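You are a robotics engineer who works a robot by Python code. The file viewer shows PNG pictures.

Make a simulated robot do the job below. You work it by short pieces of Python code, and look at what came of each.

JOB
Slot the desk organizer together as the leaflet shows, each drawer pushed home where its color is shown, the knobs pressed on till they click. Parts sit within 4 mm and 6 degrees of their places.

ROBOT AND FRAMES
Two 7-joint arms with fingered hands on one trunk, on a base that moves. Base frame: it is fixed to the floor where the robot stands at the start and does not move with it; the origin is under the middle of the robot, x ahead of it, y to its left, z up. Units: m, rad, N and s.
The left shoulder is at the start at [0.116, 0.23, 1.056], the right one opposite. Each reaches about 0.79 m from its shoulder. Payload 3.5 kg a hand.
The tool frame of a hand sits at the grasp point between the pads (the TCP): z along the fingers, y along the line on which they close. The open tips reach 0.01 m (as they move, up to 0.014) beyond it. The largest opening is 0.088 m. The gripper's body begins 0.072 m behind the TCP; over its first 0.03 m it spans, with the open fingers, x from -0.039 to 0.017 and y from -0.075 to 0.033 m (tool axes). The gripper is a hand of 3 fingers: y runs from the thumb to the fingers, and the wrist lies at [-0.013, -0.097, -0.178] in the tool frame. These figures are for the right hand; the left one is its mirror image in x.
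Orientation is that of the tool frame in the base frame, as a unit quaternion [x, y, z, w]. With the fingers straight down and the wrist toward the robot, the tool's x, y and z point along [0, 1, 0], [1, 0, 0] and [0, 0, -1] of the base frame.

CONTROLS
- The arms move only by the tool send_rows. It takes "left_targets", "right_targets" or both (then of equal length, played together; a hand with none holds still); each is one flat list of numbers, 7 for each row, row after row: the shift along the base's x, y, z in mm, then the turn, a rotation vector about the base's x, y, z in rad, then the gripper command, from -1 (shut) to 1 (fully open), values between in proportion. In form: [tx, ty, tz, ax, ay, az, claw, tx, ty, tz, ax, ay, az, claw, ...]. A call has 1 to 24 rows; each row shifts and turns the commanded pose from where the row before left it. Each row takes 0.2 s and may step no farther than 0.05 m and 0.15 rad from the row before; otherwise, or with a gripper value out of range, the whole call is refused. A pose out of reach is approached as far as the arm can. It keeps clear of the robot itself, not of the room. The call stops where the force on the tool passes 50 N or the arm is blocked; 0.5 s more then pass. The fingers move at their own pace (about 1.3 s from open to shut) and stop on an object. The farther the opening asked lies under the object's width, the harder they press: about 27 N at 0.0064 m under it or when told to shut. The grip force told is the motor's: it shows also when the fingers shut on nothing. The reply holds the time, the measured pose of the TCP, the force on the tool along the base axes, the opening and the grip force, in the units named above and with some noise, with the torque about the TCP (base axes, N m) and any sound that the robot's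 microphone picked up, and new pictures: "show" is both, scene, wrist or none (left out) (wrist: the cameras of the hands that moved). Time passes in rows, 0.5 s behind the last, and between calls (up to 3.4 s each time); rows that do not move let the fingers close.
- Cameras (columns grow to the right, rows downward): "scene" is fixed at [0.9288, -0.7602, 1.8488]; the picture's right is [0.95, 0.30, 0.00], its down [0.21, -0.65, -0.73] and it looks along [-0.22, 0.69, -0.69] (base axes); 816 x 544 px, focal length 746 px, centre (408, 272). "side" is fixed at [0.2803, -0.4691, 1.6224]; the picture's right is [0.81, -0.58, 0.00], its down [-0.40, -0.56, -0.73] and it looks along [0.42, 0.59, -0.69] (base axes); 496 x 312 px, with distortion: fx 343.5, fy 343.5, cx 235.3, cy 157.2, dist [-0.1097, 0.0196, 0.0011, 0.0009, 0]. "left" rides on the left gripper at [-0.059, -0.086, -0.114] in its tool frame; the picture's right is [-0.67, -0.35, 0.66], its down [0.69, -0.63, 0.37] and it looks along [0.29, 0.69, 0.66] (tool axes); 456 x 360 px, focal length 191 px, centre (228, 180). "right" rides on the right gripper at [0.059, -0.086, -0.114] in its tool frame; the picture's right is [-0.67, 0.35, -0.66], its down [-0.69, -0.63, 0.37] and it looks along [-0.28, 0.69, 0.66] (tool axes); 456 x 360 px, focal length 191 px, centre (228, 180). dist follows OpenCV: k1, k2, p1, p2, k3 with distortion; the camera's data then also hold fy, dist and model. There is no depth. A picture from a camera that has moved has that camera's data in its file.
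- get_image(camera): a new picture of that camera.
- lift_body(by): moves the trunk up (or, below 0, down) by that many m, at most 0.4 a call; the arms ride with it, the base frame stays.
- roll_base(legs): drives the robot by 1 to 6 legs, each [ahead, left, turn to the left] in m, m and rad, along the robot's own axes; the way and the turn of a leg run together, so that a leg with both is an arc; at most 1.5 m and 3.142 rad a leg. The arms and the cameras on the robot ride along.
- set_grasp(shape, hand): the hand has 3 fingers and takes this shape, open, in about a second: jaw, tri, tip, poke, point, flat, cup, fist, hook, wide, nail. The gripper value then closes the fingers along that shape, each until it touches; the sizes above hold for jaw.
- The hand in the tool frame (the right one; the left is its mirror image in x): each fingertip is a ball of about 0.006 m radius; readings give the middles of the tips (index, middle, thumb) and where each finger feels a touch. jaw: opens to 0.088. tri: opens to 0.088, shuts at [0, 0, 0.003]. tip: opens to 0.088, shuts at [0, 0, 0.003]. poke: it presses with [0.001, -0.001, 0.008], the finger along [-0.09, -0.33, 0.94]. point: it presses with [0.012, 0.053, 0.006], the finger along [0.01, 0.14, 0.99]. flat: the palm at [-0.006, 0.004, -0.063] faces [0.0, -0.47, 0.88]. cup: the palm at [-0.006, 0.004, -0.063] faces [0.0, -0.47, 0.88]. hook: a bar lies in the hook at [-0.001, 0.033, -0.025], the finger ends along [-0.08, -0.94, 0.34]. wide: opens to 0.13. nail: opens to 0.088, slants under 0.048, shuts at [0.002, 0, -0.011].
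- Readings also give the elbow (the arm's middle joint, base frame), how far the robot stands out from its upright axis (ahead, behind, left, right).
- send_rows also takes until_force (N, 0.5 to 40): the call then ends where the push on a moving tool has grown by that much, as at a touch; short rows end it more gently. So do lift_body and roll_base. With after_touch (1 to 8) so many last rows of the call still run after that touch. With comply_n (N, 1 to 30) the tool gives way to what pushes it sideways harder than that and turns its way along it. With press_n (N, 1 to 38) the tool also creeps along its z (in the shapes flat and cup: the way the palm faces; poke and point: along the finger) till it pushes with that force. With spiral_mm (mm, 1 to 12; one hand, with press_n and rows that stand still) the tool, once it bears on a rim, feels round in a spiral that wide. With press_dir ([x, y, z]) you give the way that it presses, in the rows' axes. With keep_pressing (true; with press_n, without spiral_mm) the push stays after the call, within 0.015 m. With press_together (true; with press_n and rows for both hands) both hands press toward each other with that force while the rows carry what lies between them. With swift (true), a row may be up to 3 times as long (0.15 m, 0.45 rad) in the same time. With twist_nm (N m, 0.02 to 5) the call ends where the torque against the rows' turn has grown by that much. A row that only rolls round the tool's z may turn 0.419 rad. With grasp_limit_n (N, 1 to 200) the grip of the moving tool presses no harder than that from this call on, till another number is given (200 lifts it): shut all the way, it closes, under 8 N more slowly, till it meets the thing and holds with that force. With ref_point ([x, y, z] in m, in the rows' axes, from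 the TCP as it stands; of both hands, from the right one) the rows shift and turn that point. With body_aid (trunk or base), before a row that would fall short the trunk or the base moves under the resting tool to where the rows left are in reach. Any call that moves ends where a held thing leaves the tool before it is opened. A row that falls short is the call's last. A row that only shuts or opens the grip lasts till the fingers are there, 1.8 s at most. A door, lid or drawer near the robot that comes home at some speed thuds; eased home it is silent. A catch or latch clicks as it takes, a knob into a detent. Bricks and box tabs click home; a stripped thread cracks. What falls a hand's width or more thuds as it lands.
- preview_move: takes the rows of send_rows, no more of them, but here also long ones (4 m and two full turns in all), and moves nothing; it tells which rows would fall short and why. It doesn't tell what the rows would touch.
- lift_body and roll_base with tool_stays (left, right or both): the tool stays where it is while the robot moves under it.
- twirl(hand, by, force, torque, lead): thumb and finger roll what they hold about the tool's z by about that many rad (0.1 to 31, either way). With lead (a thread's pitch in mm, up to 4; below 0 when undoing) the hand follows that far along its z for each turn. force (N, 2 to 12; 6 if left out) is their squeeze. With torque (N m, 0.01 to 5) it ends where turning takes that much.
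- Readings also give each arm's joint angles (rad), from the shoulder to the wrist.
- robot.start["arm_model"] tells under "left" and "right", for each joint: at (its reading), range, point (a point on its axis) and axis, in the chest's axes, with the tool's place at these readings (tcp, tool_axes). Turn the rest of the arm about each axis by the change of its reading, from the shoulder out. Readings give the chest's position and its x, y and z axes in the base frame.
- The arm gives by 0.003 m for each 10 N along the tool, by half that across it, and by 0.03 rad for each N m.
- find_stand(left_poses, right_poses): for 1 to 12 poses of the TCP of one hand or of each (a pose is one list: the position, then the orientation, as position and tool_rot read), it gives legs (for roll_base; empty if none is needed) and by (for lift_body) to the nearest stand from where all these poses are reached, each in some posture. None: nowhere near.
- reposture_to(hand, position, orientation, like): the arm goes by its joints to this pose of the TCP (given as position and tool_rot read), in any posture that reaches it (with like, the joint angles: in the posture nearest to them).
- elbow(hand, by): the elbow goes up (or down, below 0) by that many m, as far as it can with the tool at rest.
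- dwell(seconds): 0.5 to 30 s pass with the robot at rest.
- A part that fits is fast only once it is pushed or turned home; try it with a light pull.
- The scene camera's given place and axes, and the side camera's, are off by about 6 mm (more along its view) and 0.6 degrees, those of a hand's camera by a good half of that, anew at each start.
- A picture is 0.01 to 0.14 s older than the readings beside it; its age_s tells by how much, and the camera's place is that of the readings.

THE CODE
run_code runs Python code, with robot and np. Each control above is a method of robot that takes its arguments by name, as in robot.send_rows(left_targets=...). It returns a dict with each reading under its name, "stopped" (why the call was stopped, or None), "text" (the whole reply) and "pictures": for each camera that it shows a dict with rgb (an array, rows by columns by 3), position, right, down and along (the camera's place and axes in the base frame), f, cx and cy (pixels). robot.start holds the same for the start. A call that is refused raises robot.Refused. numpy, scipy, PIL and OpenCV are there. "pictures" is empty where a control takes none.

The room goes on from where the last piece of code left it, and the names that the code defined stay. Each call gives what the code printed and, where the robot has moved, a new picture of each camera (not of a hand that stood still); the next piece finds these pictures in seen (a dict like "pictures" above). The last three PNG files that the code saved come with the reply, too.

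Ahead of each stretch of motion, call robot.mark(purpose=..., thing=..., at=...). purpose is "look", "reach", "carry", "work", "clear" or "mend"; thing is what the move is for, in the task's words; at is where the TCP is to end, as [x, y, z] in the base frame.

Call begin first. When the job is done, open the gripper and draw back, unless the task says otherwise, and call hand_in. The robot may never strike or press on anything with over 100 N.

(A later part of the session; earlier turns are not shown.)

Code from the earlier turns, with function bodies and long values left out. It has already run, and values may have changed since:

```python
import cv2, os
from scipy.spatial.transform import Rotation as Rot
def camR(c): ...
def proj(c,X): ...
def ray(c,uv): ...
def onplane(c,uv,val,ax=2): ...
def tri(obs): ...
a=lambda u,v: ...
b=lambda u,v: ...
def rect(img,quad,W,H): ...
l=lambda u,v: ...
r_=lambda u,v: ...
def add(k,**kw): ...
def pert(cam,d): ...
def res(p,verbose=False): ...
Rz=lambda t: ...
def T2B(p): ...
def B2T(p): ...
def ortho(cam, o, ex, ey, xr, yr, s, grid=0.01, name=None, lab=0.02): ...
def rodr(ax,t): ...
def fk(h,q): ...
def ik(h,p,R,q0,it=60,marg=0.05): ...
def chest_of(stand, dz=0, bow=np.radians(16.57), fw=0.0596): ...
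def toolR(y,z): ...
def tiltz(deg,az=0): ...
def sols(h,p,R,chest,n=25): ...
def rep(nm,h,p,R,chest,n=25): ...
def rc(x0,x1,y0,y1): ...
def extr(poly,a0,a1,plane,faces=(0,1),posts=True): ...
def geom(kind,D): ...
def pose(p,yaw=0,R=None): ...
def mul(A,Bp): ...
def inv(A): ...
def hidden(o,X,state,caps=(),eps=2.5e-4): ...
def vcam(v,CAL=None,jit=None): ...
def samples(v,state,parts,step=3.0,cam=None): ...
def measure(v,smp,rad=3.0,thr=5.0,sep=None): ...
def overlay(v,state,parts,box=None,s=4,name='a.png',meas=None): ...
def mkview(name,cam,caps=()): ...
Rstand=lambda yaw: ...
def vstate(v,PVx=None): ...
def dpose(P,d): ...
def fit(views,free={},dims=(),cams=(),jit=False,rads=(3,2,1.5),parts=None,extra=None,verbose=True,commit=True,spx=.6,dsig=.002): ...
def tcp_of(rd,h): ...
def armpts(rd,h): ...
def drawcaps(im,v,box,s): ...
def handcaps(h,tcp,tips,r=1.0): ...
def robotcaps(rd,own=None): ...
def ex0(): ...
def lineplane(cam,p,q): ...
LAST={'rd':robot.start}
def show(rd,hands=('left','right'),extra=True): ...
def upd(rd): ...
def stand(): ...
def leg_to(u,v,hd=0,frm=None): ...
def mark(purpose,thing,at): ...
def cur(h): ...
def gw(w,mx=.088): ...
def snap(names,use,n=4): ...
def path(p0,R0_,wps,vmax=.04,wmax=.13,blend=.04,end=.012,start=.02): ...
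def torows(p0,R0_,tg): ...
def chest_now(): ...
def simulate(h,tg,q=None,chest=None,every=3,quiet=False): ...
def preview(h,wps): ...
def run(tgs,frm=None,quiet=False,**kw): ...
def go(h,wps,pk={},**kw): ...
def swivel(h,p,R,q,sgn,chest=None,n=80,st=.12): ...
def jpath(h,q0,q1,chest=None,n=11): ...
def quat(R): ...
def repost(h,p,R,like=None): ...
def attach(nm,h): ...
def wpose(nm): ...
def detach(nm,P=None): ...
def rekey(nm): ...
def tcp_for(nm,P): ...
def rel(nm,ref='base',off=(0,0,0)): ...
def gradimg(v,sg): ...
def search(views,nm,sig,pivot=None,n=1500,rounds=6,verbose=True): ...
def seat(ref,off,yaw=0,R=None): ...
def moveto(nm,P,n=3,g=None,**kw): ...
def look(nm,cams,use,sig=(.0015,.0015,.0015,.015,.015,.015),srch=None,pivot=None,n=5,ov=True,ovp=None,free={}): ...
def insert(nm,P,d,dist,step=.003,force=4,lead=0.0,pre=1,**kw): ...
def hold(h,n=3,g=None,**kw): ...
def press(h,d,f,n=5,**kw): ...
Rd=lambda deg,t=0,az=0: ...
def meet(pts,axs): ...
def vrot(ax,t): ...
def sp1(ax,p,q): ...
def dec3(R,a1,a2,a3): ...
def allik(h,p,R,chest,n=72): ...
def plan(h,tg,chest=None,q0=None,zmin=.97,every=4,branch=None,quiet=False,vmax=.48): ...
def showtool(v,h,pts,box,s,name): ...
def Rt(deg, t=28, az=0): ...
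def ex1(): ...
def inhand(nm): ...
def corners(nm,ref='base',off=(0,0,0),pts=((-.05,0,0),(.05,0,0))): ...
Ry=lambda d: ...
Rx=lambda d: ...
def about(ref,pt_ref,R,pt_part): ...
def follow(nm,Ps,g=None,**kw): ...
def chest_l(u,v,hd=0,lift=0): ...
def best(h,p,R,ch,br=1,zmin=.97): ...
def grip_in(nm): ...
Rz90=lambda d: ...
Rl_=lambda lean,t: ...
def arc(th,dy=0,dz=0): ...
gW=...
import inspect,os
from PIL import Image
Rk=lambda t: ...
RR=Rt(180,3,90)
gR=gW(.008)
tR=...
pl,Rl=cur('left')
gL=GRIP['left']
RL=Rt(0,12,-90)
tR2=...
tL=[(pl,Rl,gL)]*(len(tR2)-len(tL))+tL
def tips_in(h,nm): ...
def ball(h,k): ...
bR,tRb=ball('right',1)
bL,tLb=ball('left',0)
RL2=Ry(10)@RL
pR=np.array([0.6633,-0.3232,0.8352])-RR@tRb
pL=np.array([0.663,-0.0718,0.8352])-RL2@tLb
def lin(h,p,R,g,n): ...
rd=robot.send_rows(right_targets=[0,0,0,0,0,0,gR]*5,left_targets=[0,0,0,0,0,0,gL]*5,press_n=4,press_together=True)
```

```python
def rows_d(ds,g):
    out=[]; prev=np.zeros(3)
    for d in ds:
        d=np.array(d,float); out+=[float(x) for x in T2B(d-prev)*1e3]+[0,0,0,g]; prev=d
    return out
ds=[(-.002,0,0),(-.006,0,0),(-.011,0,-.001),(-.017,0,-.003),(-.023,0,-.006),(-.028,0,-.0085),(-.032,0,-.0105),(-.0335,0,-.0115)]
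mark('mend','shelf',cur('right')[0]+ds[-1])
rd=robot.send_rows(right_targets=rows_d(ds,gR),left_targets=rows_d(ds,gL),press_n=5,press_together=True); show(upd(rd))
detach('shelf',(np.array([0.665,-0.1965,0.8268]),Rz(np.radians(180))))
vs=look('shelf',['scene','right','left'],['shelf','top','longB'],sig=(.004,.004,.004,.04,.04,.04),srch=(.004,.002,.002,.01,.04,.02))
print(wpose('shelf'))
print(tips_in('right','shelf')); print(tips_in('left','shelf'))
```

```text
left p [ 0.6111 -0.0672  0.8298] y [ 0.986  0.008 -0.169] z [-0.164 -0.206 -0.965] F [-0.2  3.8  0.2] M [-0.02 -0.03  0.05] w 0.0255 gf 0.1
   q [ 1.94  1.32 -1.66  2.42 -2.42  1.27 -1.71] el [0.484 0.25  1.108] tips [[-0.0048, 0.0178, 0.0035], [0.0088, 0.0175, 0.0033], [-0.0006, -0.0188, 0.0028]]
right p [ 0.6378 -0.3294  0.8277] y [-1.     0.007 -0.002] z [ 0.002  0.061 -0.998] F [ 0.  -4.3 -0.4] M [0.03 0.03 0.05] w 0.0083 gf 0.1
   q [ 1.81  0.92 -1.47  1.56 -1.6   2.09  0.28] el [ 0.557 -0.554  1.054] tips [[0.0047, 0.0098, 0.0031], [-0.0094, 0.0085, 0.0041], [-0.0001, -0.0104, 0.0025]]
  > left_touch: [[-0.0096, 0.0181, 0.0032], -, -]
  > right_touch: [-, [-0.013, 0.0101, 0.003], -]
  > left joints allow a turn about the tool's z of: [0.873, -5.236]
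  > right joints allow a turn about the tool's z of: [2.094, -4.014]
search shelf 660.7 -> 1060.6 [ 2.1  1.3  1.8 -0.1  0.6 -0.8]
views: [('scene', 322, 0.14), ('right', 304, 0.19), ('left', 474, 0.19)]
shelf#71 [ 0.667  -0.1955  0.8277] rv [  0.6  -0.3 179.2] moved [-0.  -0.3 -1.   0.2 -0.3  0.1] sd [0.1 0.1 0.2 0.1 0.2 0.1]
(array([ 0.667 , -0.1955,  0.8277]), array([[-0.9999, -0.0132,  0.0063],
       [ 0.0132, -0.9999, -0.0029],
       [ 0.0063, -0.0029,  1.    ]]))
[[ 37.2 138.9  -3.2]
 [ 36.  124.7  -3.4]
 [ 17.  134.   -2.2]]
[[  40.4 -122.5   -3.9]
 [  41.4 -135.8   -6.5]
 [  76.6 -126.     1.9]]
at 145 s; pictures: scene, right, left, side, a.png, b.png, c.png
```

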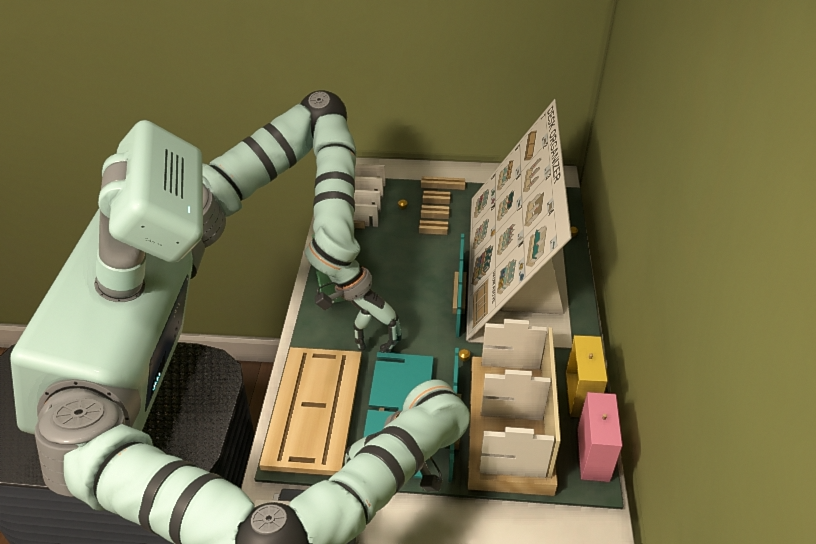

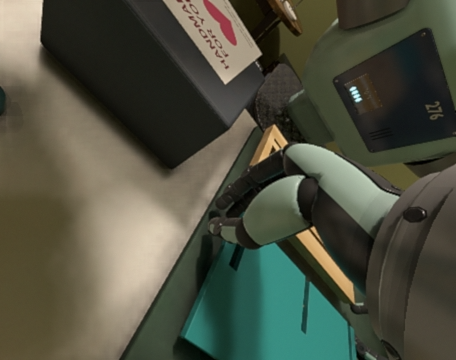

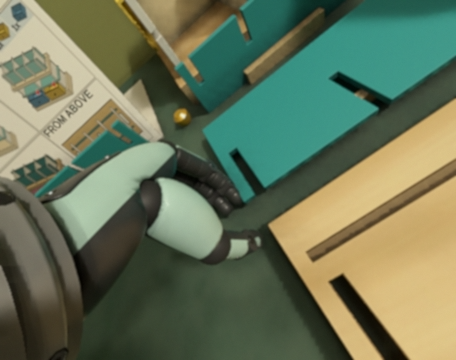

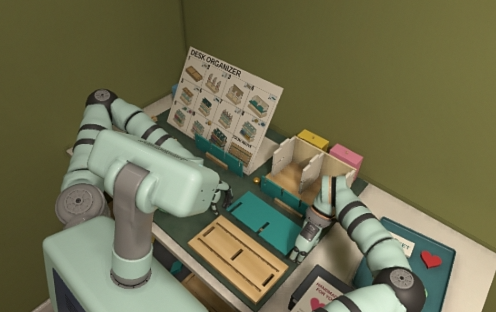

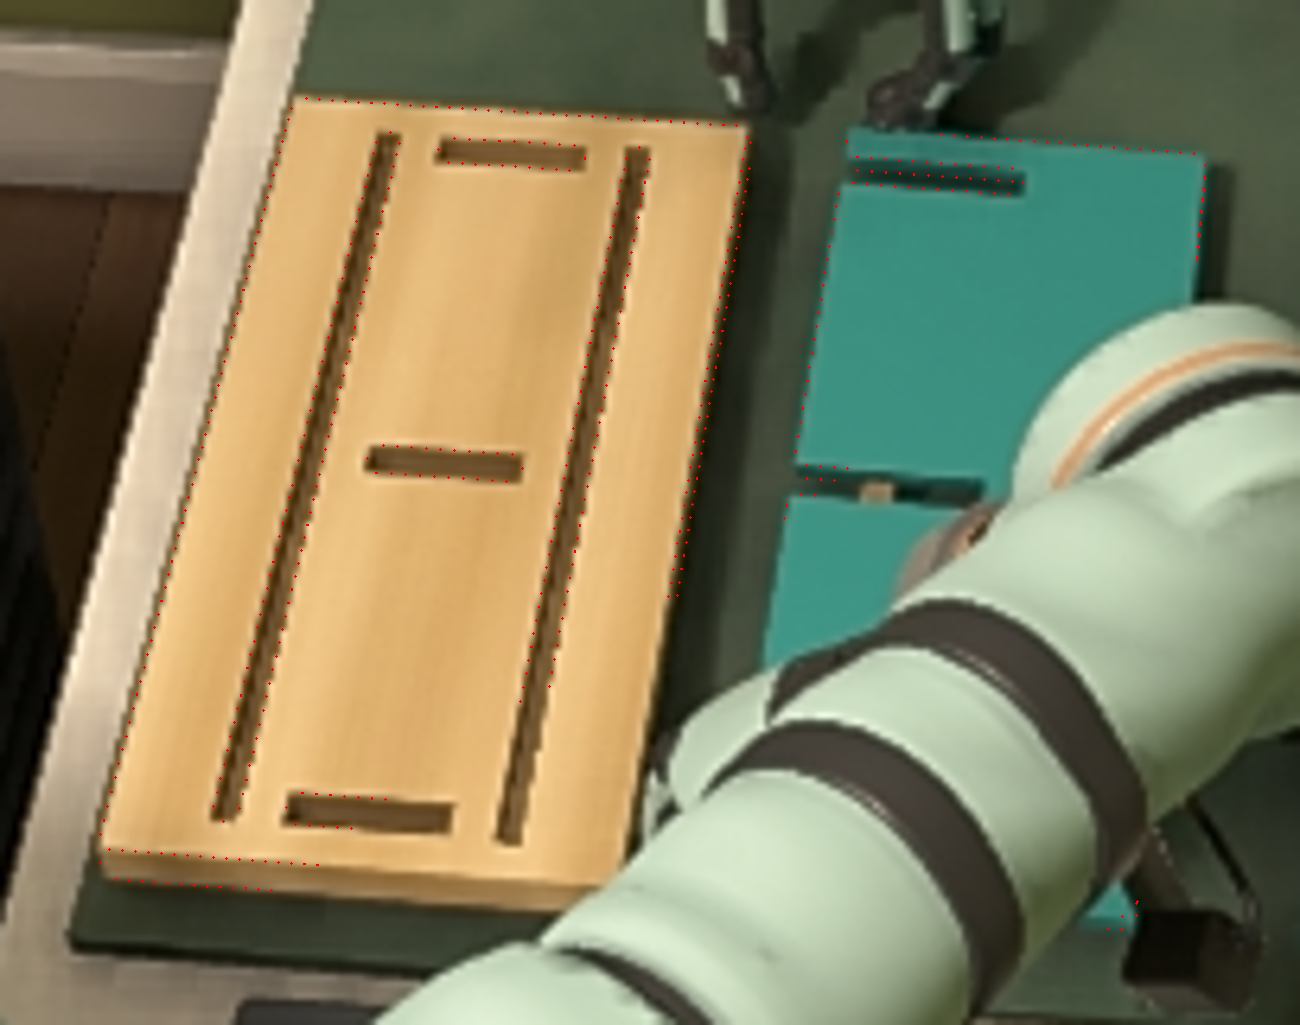

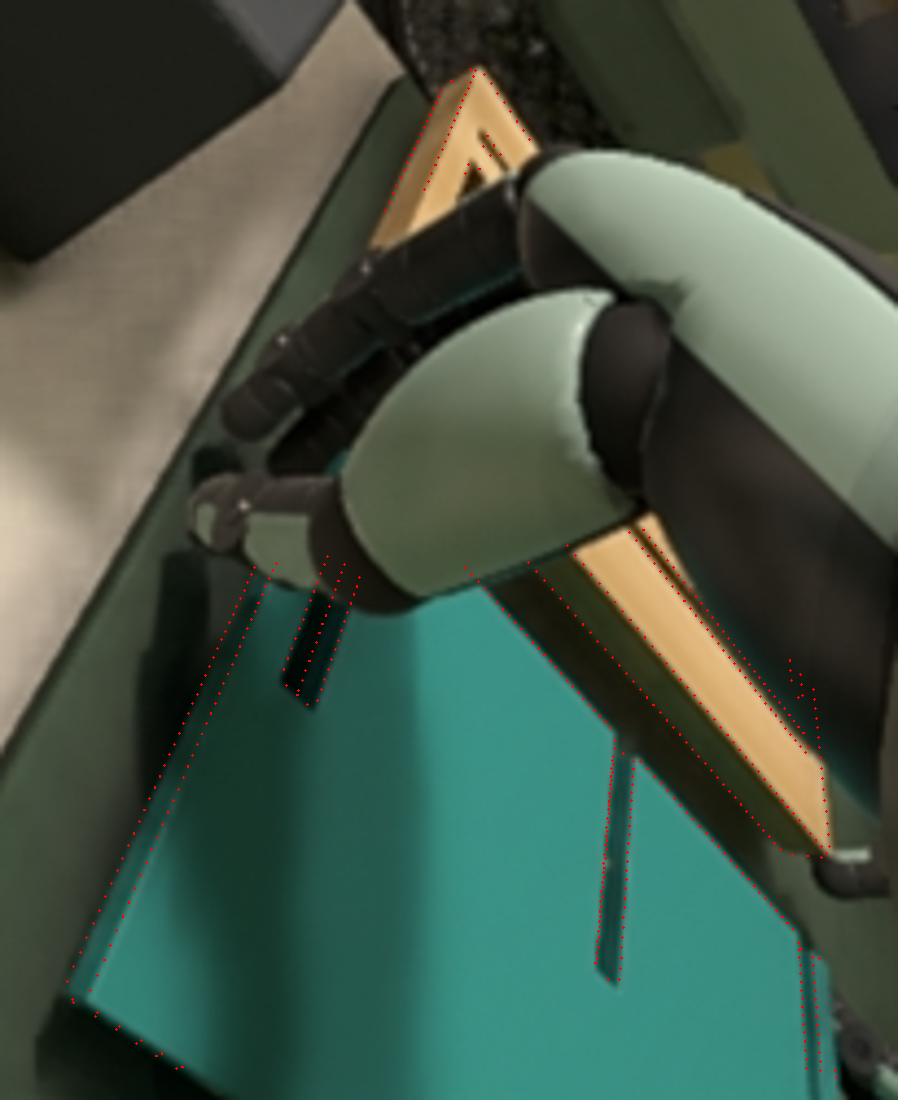

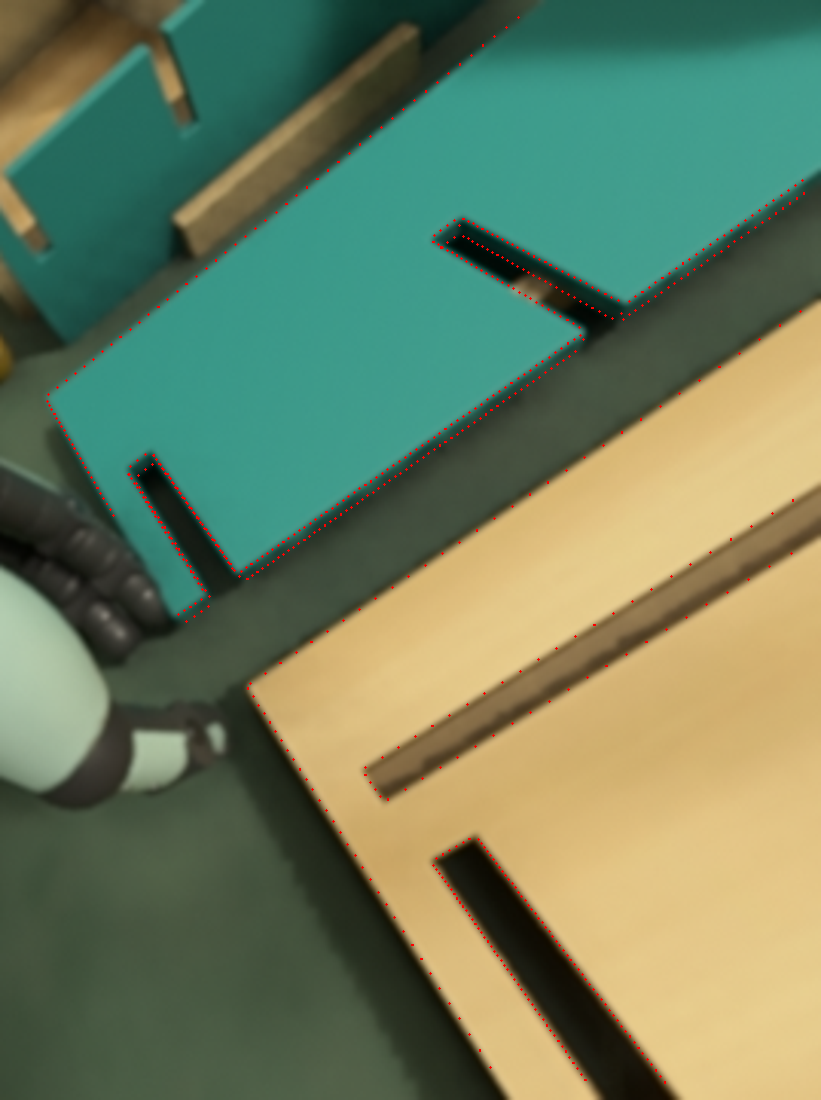

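```python
import json,glob
fs=sorted(glob.glob('pics/*_right.json'),key=lambda s:int(os.path.basename(s).split('_')[0]))
print(len(fs)); j=json.load(open(fs[-1])); print(j)
for f in fs[-120:]:
    j=json.load(open(f)); print(os.path.basename(f)[:-11],np.round(B2T(j['position']),3),end=' | ')
```

```text
223
{'position': [0.788, -0.2375, 0.938], 'right': [-0.4676, 0.5473, 0.6942], 'down': [0.4776, 0.8172, -0.3226], 'along': [-0.7439, 0.1807, -0.6435], 'f': 190.8, 'cx': 228.0, 'cy': 180.0, 'age_s': 0.041}
459 [ 0.552 -0.351  1.222] | 460 [ 0.552 -0.351  1.222] | 472 [ 0.549 -0.348  1.142] | 486 [ 0.551 -0.349  1.139] | 498 [ 0.551 -0.349  1.139] | 500 [ 0.551 -0.349  1.139] | 513 [ 0.551 -0.35   1.138] | 514 [ 0.551 -0.35   1.138] | 515 [ 0.551 -0.35   1.138] | 516 [ 0.551 -0.35   1.138] | 517 [ 0.551 -0.35   1.138] | 518 [ 0.551 -0.35   1.138] | 530 [ 0.55  -0.35   1.139] | 531 [ 0.55  -0.35   1.139] | 532 [ 0.55  -0.35   1.139] | 533 [ 0.55  -0.35   1.139] | 534 [ 0.55  -0.35   1.139] | 535 [ 0.55  -0.35   1.139] | 547 [ 0.55  -0.351  1.139] | 548 [ 0.55  -0.351  1.139] | 549 [ 0.55  -0.351  1.139] | 550 [ 0.55  -0.351  1.139] | 551 [ 0.55  -0.351  1.139] | 552 [ 0.55  -0.351  1.139] | 564 [ 0.55  -0.35   1.139] | 565 [ 0.55  -0.35   1.139] | 566 [ 0.55  -0.35   1.139] | 567 [ 0.55  -0.35   1.139] | 568 [ 0.55  -0.35   1.139] | 569 [ 0.55  -0.35   1.139] | 581 [ 0.55  -0.35   1.139] | 582 [ 0.55  -0.35   1.139] | 583 [ 0.55  -0.35   1.139] | 584 [ 0.55  -0.35   1.139] | 585 [ 0.55  -0.35   1.139] | 586 [ 0.55  -0.35   1.139] | 598 [ 0.55  -0.35   1.139] | 599 [ 0.55  -0.35   1.139] | 600 [ 0.55  -0.35   1.139] | 601 [ 0.55  -0.35   1.139] | 602 [ 0.55  -0.35   1.139] | 603 [ 0.55  -0.35   1.139] | 607 [ 0.55  -0.35   1.139] | 611 [ 0.749 -0.232  0.997] | 612 [ 0.749 -0.232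  0.997] | 613 [ 0.749 -0.232  0.997] | 614 [ 0.749 -0.232  0.997] | 623 [ 0.749 -0.232  0.997] | 625 [ 0.749 -0.23   0.937] | 626 [ 0.749 -0.23   0.937] | 627 [ 0.749 -0.23   0.937] | 628 [ 0.749 -0.23   0.937] | 629 [ 0.749 -0.23   0.937] | 632 [ 0.75  -0.232  0.959] | 633 [ 0.75  -0.232  0.959] | 634 [ 0.75  -0.232  0.959] | 635 [ 0.75  -0.232  0.959] | 636 [ 0.75  -0.232  0.959] | 647 [ 0.75  -0.232  0.959] | 656 [ 0.75  -0.232  0.959] | 657 [ 0.75  -0.232  0.959] | 658 [ 0.75  -0.232  0.959] | 659 [ 0.75  -0.232  0.959] | 670 [ 0.75  -0.232  0.959] | 671 [ 0.75  -0.232  0.959] | 672 [ 0.75  -0.232  0.959] | 673 [ 0.75  -0.232  0.959] | 674 [ 0.75  -0.232  0.959] | 691 [ 0.75  -0.232  0.959] | 692 [ 0.75  -0.232  0.959] | 693 [ 0.75  -0.232  0.959] | 694 [ 0.75  -0.232  0.959] | 695 [ 0.75  -0.232  0.959] | 696 [ 0.75  -0.232  0.959] | 697 [ 0.75  -0.232  0.959] | 698 [ 0.75  -0.232  0.959] | 710 [ 0.755 -0.234  0.942] | 711 [ 0.755 -0.234  0.942] | 712 [ 0.755 -0.234  0.942] | 713 [ 0.755 -0.234  0.942] | 714 [ 0.755 -0.234  0.942] | 715 [ 0.755 -0.234  0.942] | 727 [ 0.737 -0.231  0.932] | 728 [ 0.737 -0.231  0.932] | 729 [ 0.737 -0.231  0.932] | 730 [ 0.737 -0.231  0.932] | 731 [ 0.737 -0.231  0.932] | 732 [ 0.737 -0.231  0.932] | 744 [ 0.735 -0.255  0.935] | 745 [ 0.735 -0.255  0.935] | 746 [ 0.735 -0.255  0.935] | 747 [ 0.735 -0.255  0.935] | 748 [ 0.735 -0.255  0.935] | 749 [ 0.735 -0.255  0.935] | 761 [ 0.698 -0.255  0.924] | 762 [ 0.698 -0.255  0.924] | 763 [ 0.698 -0.255  0.924] | 764 [ 0.698 -0.255  0.924] | 765 [ 0.698 -0.255  0.924] | 766 [ 0.698 -0.255  0.924] | 779 [ 0.698 -0.255  0.924] | 780 [ 0.698 -0.255  0.924] | 781 [ 0.698 -0.255  0.924] | 782 [ 0.698 -0.255  0.924] | 783 [ 0.698 -0.255  0.924] | 784 [ 0.698 -0.255  0.924] | 791 [ 0.756 -0.403  0.947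] | 792 [ 0.756 -0.403  0.947] | 793 [ 0.756 -0.403  0.947] | 794 [ 0.756 -0.403  0.947] | 795 [ 0.756 -0.403  0.947] | 801 [ 0.756 -0.403  0.947] | 805 [ 0.756 -0.403  0.947] | 808 [ 0.756 -0.395  0.949] | 815 [ 0.723 -0.394  0.938] | 816 [ 0.723 -0.394  0.938] | 817 [ 0.723 -0.394  0.938] | 818 [ 0.723 -0.394  0.938] | 819 [ 0.723 -0.394  0.938] | 825 [ 0.723 -0.394  0.938] |
at 145 s; pictures: none, as the robot has not moved
```

```python
from PIL import ImageDraw
def fingerplane(fn,x0=0.0,s=6000):
    rgb=np.array(Image.open(fn).convert('RGB'))
    cam=dict(position=np.array([0.059,-0.086,-0.114]),right=np.array([-0.67,0.35,-0.66]),down=np.array([-0.69,-0.63,0.37]),along=np.array([-0.28,0.69,0.66]))
    ys=np.arange(-.085,.085,1/s); zs=np.arange(-.07,.02,1/s); Y,Z=np.meshgrid(ys,zs); X=np.stack([np.full_like(Y,x0),Y,Z],-1)-cam['position']
    d=X@cam['along']; u=228+190.8*(X@cam['right'])/d-.5; v=180+190.8*(X@cam['down'])/d-.5
    im=Image.fromarray((255*(cv2.remap(rgb,u.astype(np.float32),v.astype(np.float32),cv2.INTER_CUBIC)/255.)**.6).astype(np.uint8)); dr=ImageDraw.Draw(im)
    for y in np.arange(-.08,.081,.01): dr.line([((y+.085)*s,0),((y+.085)*s,im.height)],fill=(255,255,0) if abs(y)<1e-6 else (200,200,200),width=1); dr.text(((y+.085)*s+2,2),'%d'%round(y*1e3),fill=(255,0,0))
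    for z in np.arange(-.06,.02,.01): dr.line([(0,(z+.07)*s),(im.width,(z+.07)*s)],fill=(255,255,0) if abs(z)<1e-6 else (200,200,200),width=1); dr.text((2,(z+.07)*s+2),'%d'%round(z*1e3),fill=(255,0,0))
    return im
ims=[fingerplane('pics/%d_right.png'%k) for k in (625,744,710)]
W=Image.new('RGB',(ims[0].width,sum(i.height for i in ims)))
for k,i in enumerate(ims): W.paste(i,(0,k*i.height))
W.save('a.png')
```

```text
at 145 s; pictures: a.png
```

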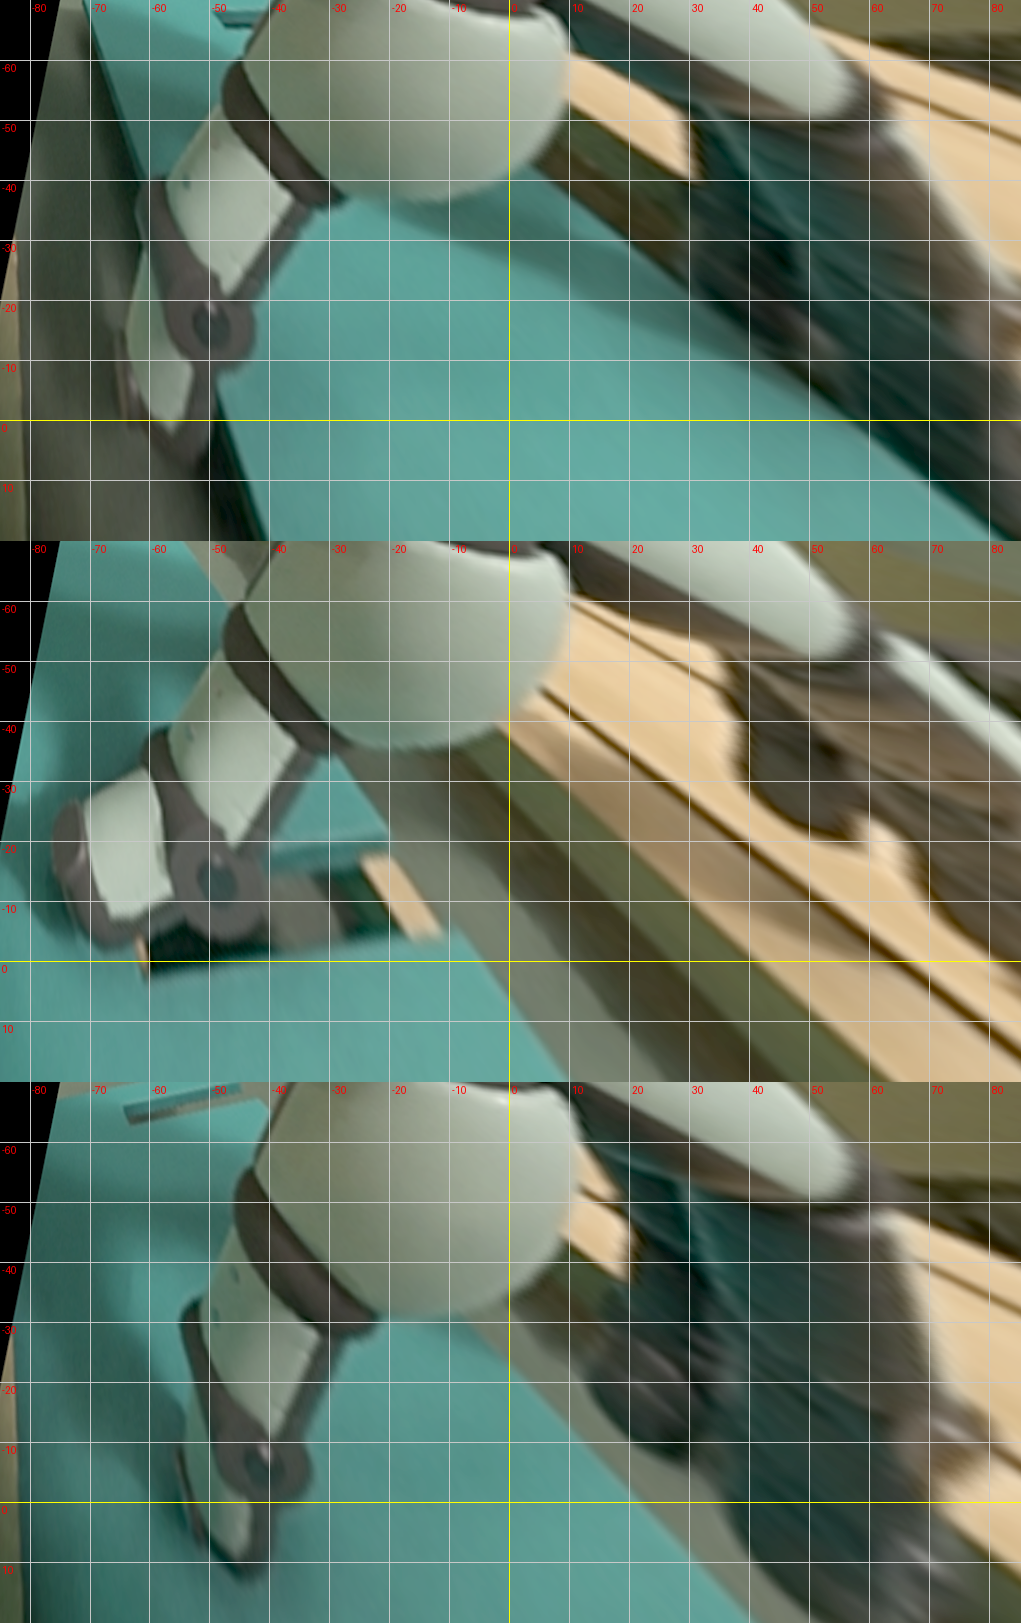

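```python
pr,Rr=cur('right'); pl,Rl=cur('left')
Ps=wpose('shelf'); yawS=np.degrees(np.arctan2(Ps[1][1,0],Ps[1][0,0])); print(yawS)
Rg=Rz(np.radians(yawS-180))@Ry(1.5)@Rd(180); pg=np.r_[(Ps[0]+Ps[1]@np.array([0,-.026,0]))[:2],0.8208]; print(pg)
gO=gW(.112)
tR=[(pr+[0,-.006,-.0005],Rr,gR),(pr+[0,-.009,.006],Rr,gR)]
tR+=path(tR[-1][0],Rr,[((0.642,-0.337,0.862),Rr,gR),((0.655,-0.30,0.872),Rg,gO),(pg+[0,0,.045],Rg,gO),(pg+[0,0,.017],Rg,gO)],vmax=.035,blend=.015,start=.015,end=.01)
Rpk=Rt(10,25,-90)
tL=[(pl+[0,.006,-.0005],Rl,gL),(pl+[0,.010,.006],Rl,gL)]
tL+=path(tL[-1][0],Rl,[((0.63,-0.03,0.87),Rl,gL),((0.69,0.06,0.96),Rpk,gL)],vmax=.03,blend=.02)
print(len(tR),len(tL)); simulate('right',tR,quiet=True); simulate('left',tL,quiet=True)
mark('reach','shelf',pg)
run({'right':tR,'left':tL})
vs=look('shelf',['scene','side','right'],['shelf','top','longB'],sig=(.002,.002,.001,.01,.01,.02))
print(wpose('shelf')); print(tips_in('right','shelf'))
```

```text
179.2432257645421
[ 0.6674 -0.1695  0.8208]
11 10
right p [ 0.6685 -0.1693  0.8388] y [-0.999  0.019  0.029] z [-0.029 -0.002 -1.   ] F [ 0.6  0.1 -0.5] M [ 0.01 -0.02  0.01] w 0.1123 gf 0.0
   q [ 1.97  0.34 -1.54  0.91 -1.6   2.26  0.19] el [ 0.58  -0.374  1.052] tips [[0.0055, 0.0607, -0.0054], [-0.011, 0.0622, -0.0038], [0.0004, -0.0618, -0.0057]]
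left p [0.689  0.0589 0.9599] y [ 0.986  0.15  -0.079] z [-0.008 -0.422 -0.906] F [-0.3  0.5 -0.2] M [ 0.01 -0.01  0.01] w 0.0241 gf 0.1
   q [ 2.01  1.78 -1.51  2.14 -1.84  1.06 -2.22] el [0.363 0.313 1.13 ] tips [[-0.0055, 0.018, 0.0033], [0.0088, 0.0175, 0.0033], [-0.0006, -0.0188, 0.0028]]
  > left joints allow a turn about the tool's z of: [0.524, -5.585]
  > right joints allow a turn about the tool's z of: [1.92, -4.189]
   err mm [1.1 0.2 1. ] deg [-0.17  0.15 -0.33]
   err mm [-1.  -1.1 -0.1] deg [ 0.02  0.31 -0.42]
views: [('scene', 165, 0.17), ('side', 142, 0.08), ('right', 633, 0.18)]
shelf#72 [ 0.6664 -0.1963  0.8268] rv [  0.   -0.1 179.1] moved [-0.7 -0.8 -0.9 -0.1 -0.4 -0.1] sd [0.1 0.2 0.2 0.1 0.2 0.1]
(array([ 0.6664, -0.1963,  0.8268]), array([[-0.9999, -0.0156,  0.    ],
       [ 0.0156, -0.9999, -0.0014],
       [ 0.    , -0.0014,  1.    ]]))
[[ 58.9 -21.8  19.1]
 [ 60.3 -38.3  17.5]
 [-63.6 -26.5  15.9]]
at 148 s; pictures: scene, right, left, side, a.png, b.png, c.png
```

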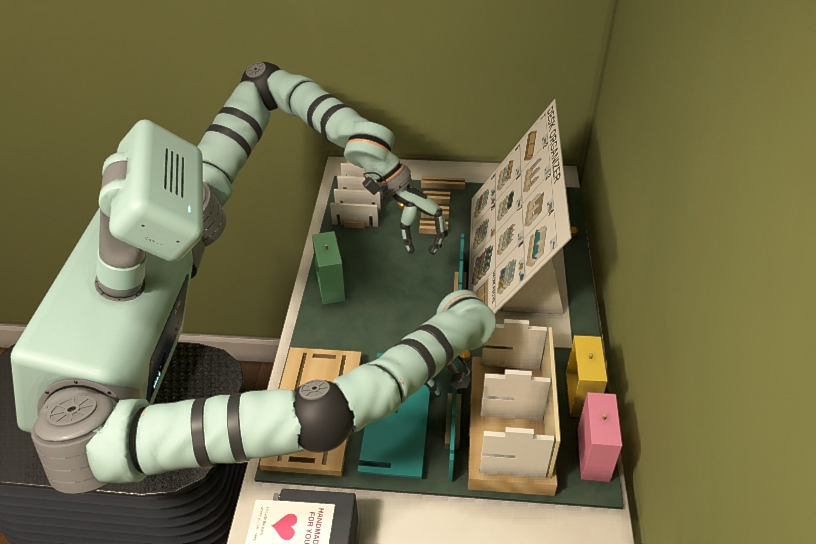

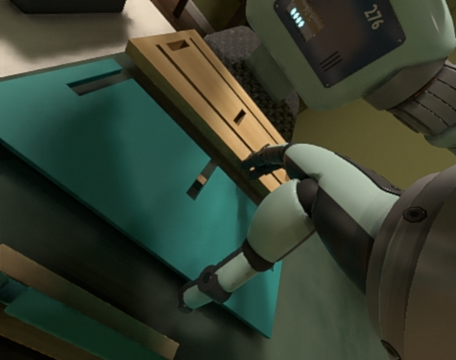

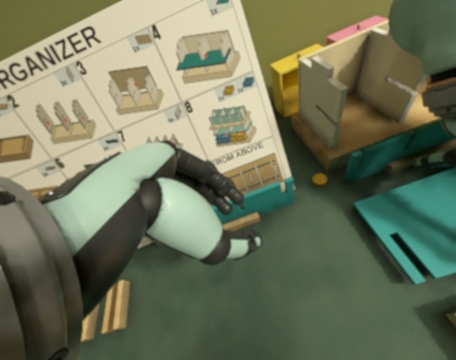

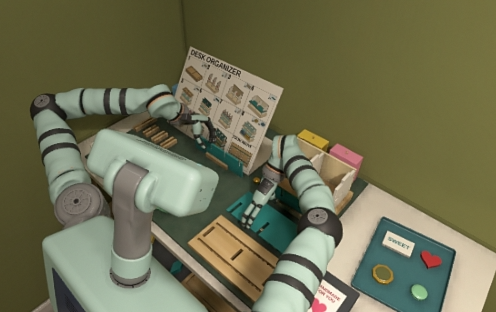

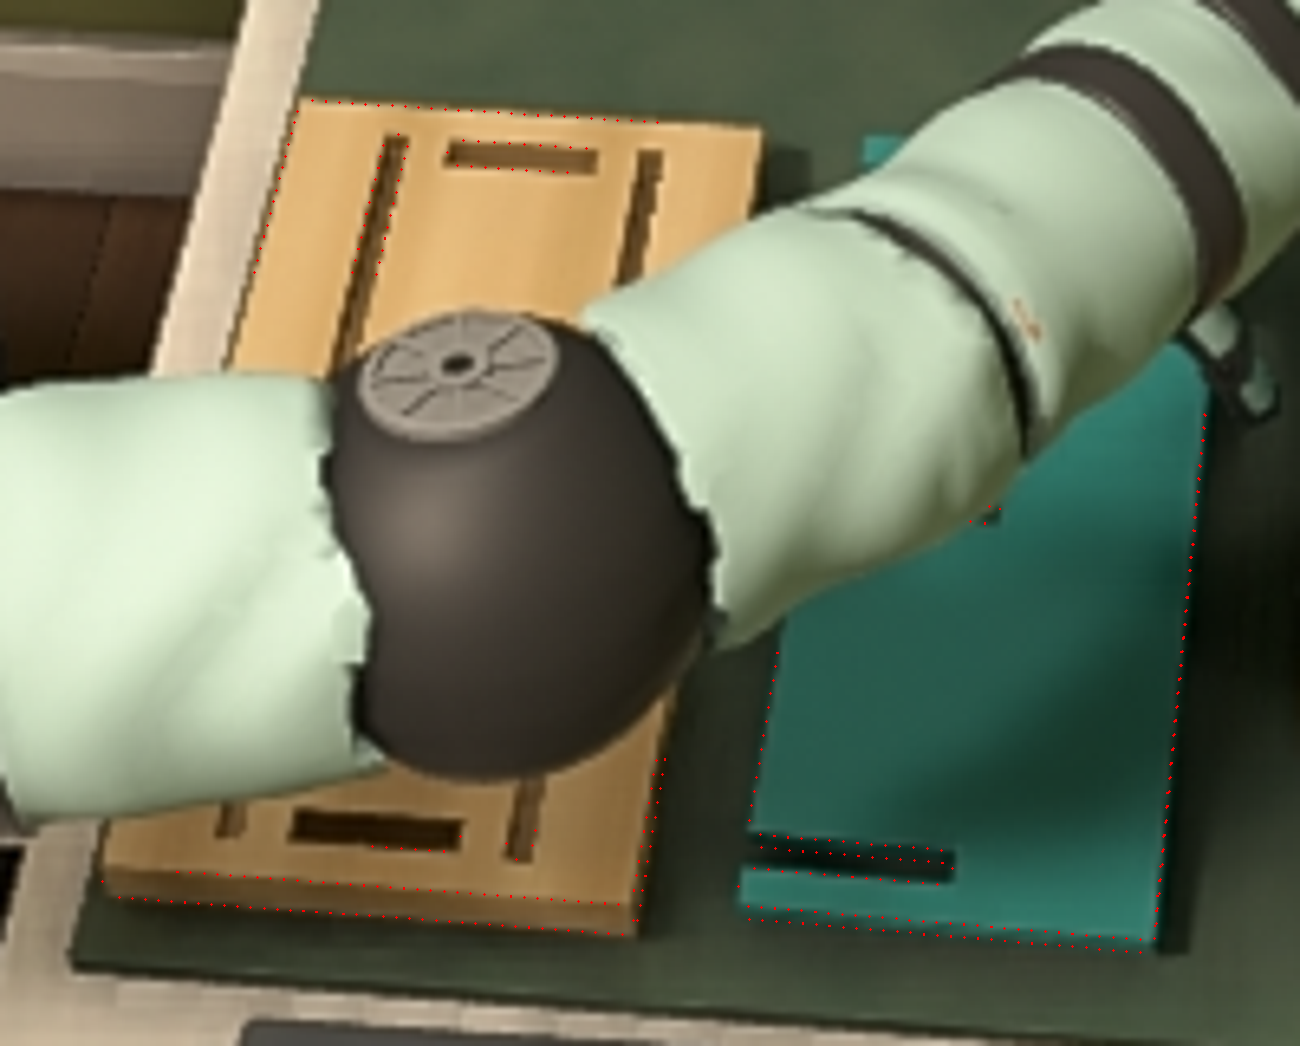

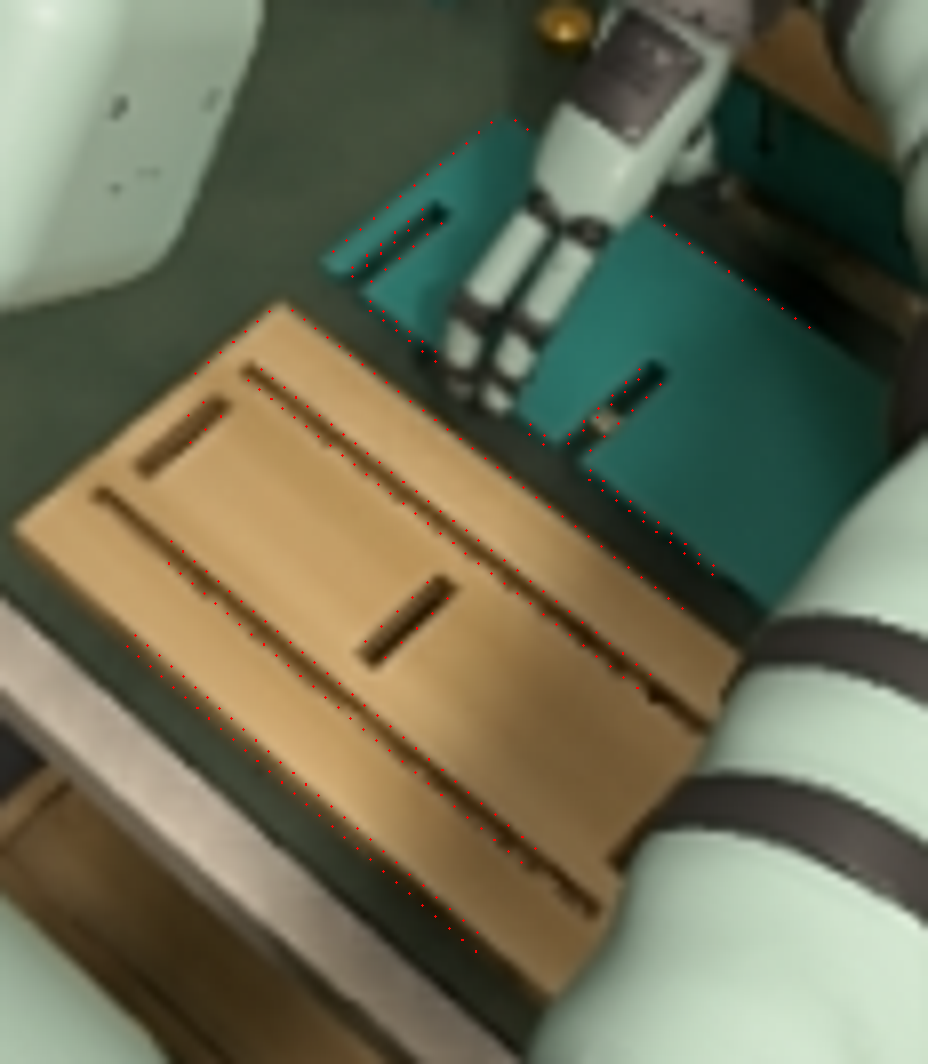

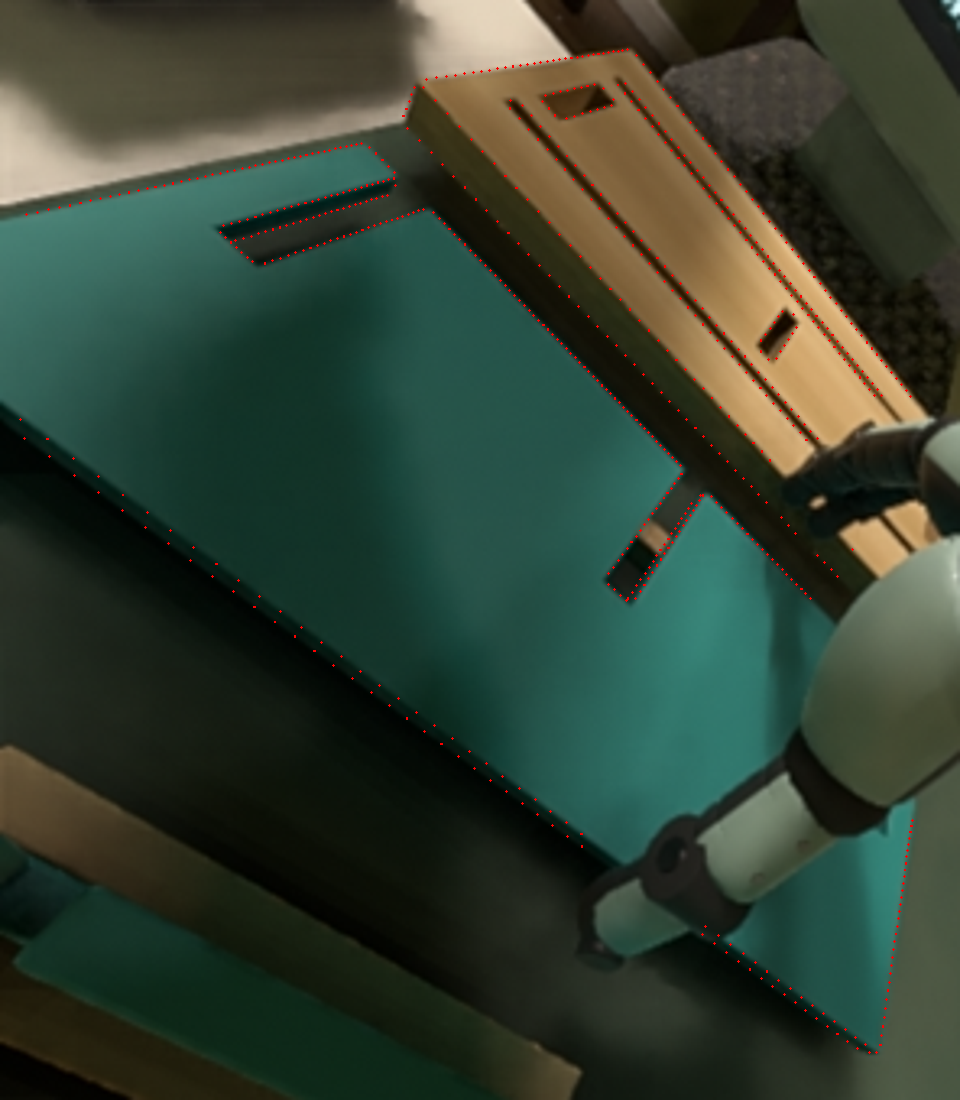

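```python
pg=np.array([0.666,-0.1710,0.8208])
p0,R0_=cur('right')
tg=[(np.array([.666,-.171,.832]),Rg,gO),(np.array([.666,-.171,.825]),Rg,gO),(pg,Rg,gO),(pg,Rg,gW(.107))]
run({'right':tg}); print(tips_in('right','shelf'))
```

```text
right p [ 0.6639 -0.1708  0.8211] y [-1.     0.009  0.03 ] z [-0.03  -0.004 -1.   ] F [0.4 0.7 0.2] M [0.02 0.06 0.03] w 0.1052 gf 6.8
   q [ 1.93  0.33 -1.54  0.93 -1.61  2.22  0.21] el [ 0.581 -0.378  1.041] tips [[0.0045, 0.0553, -0.0014], [-0.0087, 0.0555, -0.0009], [-0.0002, -0.0544, -0.0007]]
  > right_touch: [[0.0044, 0.0516, -0.0037], [-0.0102, 0.0501, -0.0022], [0.0004, -0.0487, -0.0077]]
  > right joints allow a turn about the tool's z of: [1.92, -4.189]
   err mm [-2.1  0.2  0.3] deg [-0.23  0.24  0.25]
[[ 58.1 -20.6  -2.7]
 [ 58.4 -33.8  -3.2]
 [-51.5 -26.   -6.7]]
at 150 s; pictures: scene, right, side
```

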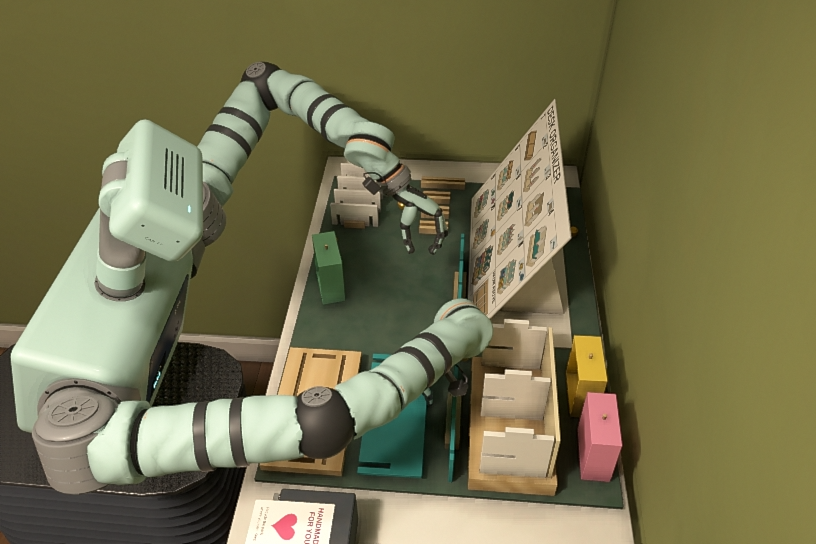

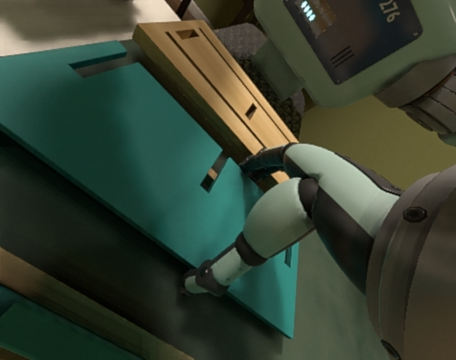

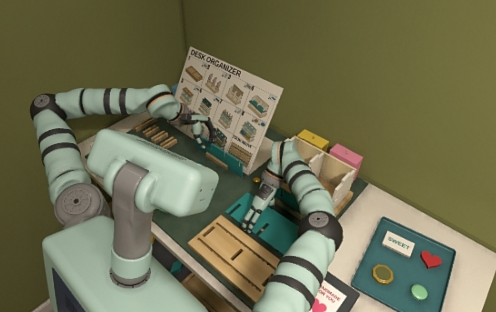

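```python
gS=gW(.102)
mark('carry','shelf',(0.83,-0.229,0.888))
hold('right',2,gS,grasp_limit_n=11); print(tips_in('right','shelf'))
vs=look('shelf',['scene','right'],['shelf','top'],sig=(.002,.002,.001,.01,.01,.02),ov=False)
attach('shelf','right')
p0,R0_=cur('right')
run({'right':[(p0+[0,0,d],R0_,gS) for d in (.003,.006,.009)]})
vs=look('shelf',['scene','side','right'],['shelf','top'],sig=(.002,.002,.002,.04,.02,.02),srch=(.001,.001,.002,.03,.02,.01))
print(wpose('shelf')); print(tips_in('right','shelf'))
```

```text
right p [ 0.6636 -0.171   0.8212] y [-1.     0.009  0.03 ] z [-0.03  -0.004 -1.   ] F [-0.2  1.   1.3] M [-0.02  0.06  0.03] w 0.0997 gf 1.2
   q [ 1.93  0.33 -1.54  0.93 -1.61  2.22  0.21] el [ 0.581 -0.378  1.041] tips [[0.0055, 0.0563, -0.002], [-0.0086, 0.0566, -0.0002], [-0.0001, -0.055, -0.0024]]
  > left_mean force: [-0.02, 0.26, -0.34]
  > right_mean force: [-0.36, 0.42, 1.44]
  > right_touch: [[0.006, 0.0511, -0.0037], [-0.0096, 0.0508, -0.0001], [0.0005, -0.0486, -0.0068]]
  > right joints allow a turn about the tool's z of: [1.92, -4.189]
   err mm [-0.3 -0.1  0.1] deg [0. 0. 0.]
[[ 59.4 -19.5  -1.9]
 [ 59.8 -33.6  -3.8]
 [-51.8 -25.8  -4.9]]
views: [('scene', 128, 0.17), ('right', 485, 0.27)]
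shelf#73 [ 0.6646 -0.1974  0.8269] rv [  1.   -0.3 179.9] moved [-1.8 -1.1  0.1  0.1  0.6  0.8] sd [0.3 0.2 0.2 0.1 0.2 0.2]
STOPPED: stopped in row 3 (right hand): the held thing left the tool; the commanded pose is now the measured one
right p [ 0.6641 -0.1709  0.8299] y [-1.     0.009  0.029] z [-0.029 -0.005 -1.   ] F [ 0.1 -0.2  0. ] M [-0.04 -0.   -0.04] w 0.1035 gf 0.1
   q [ 1.95  0.34 -1.54  0.94 -1.6   2.23  0.21] el [ 0.584 -0.381  1.049] tips [[0.0049, 0.0566, -0.0021], [-0.0099, 0.0568, -0.0006], [0.0006, -0.0562, -0.0026]]
  > right joints allow a turn about the tool's z of: [1.92, -4.189]
  > stopped in row 3 (right hand): the held thing left the tool; the commanded pose is now the measured one
   err mm [ 0.5  0.1 -0.3] deg [-0.09 -0.07  0.  ]
search shelf 332.1 -> 774.3 [-0.7  1.3  8.6  1.6 -0.2 -0.2]
views: [('scene', 128, 0.16), ('side', 140, 0.07), ('right', 553, 0.16)]
shelf#75 [0.0267 0.0004 0.0034] rv [-127.3 -125.7   -2.3] moved [ 1.   0.2  0.4 -0.8  0.3 -0.2] sd [0.2 0.2 0.2 0.2 0.1 0.1]
(array([ 0.6633, -0.1976,  0.8266]), array([[-1.    ,  0.0038, -0.003 ],
       [-0.0038, -1.    ,  0.0016],
       [-0.003 ,  0.0016,  1.    ]]))
[[ 55.7 -22.5   7.2]
 [ 55.8 -37.3   5.7]
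 [-57.1 -25.4   4.1]]
at 152 s; pictures: scene, right, side, a.png, b.png, c.png
```

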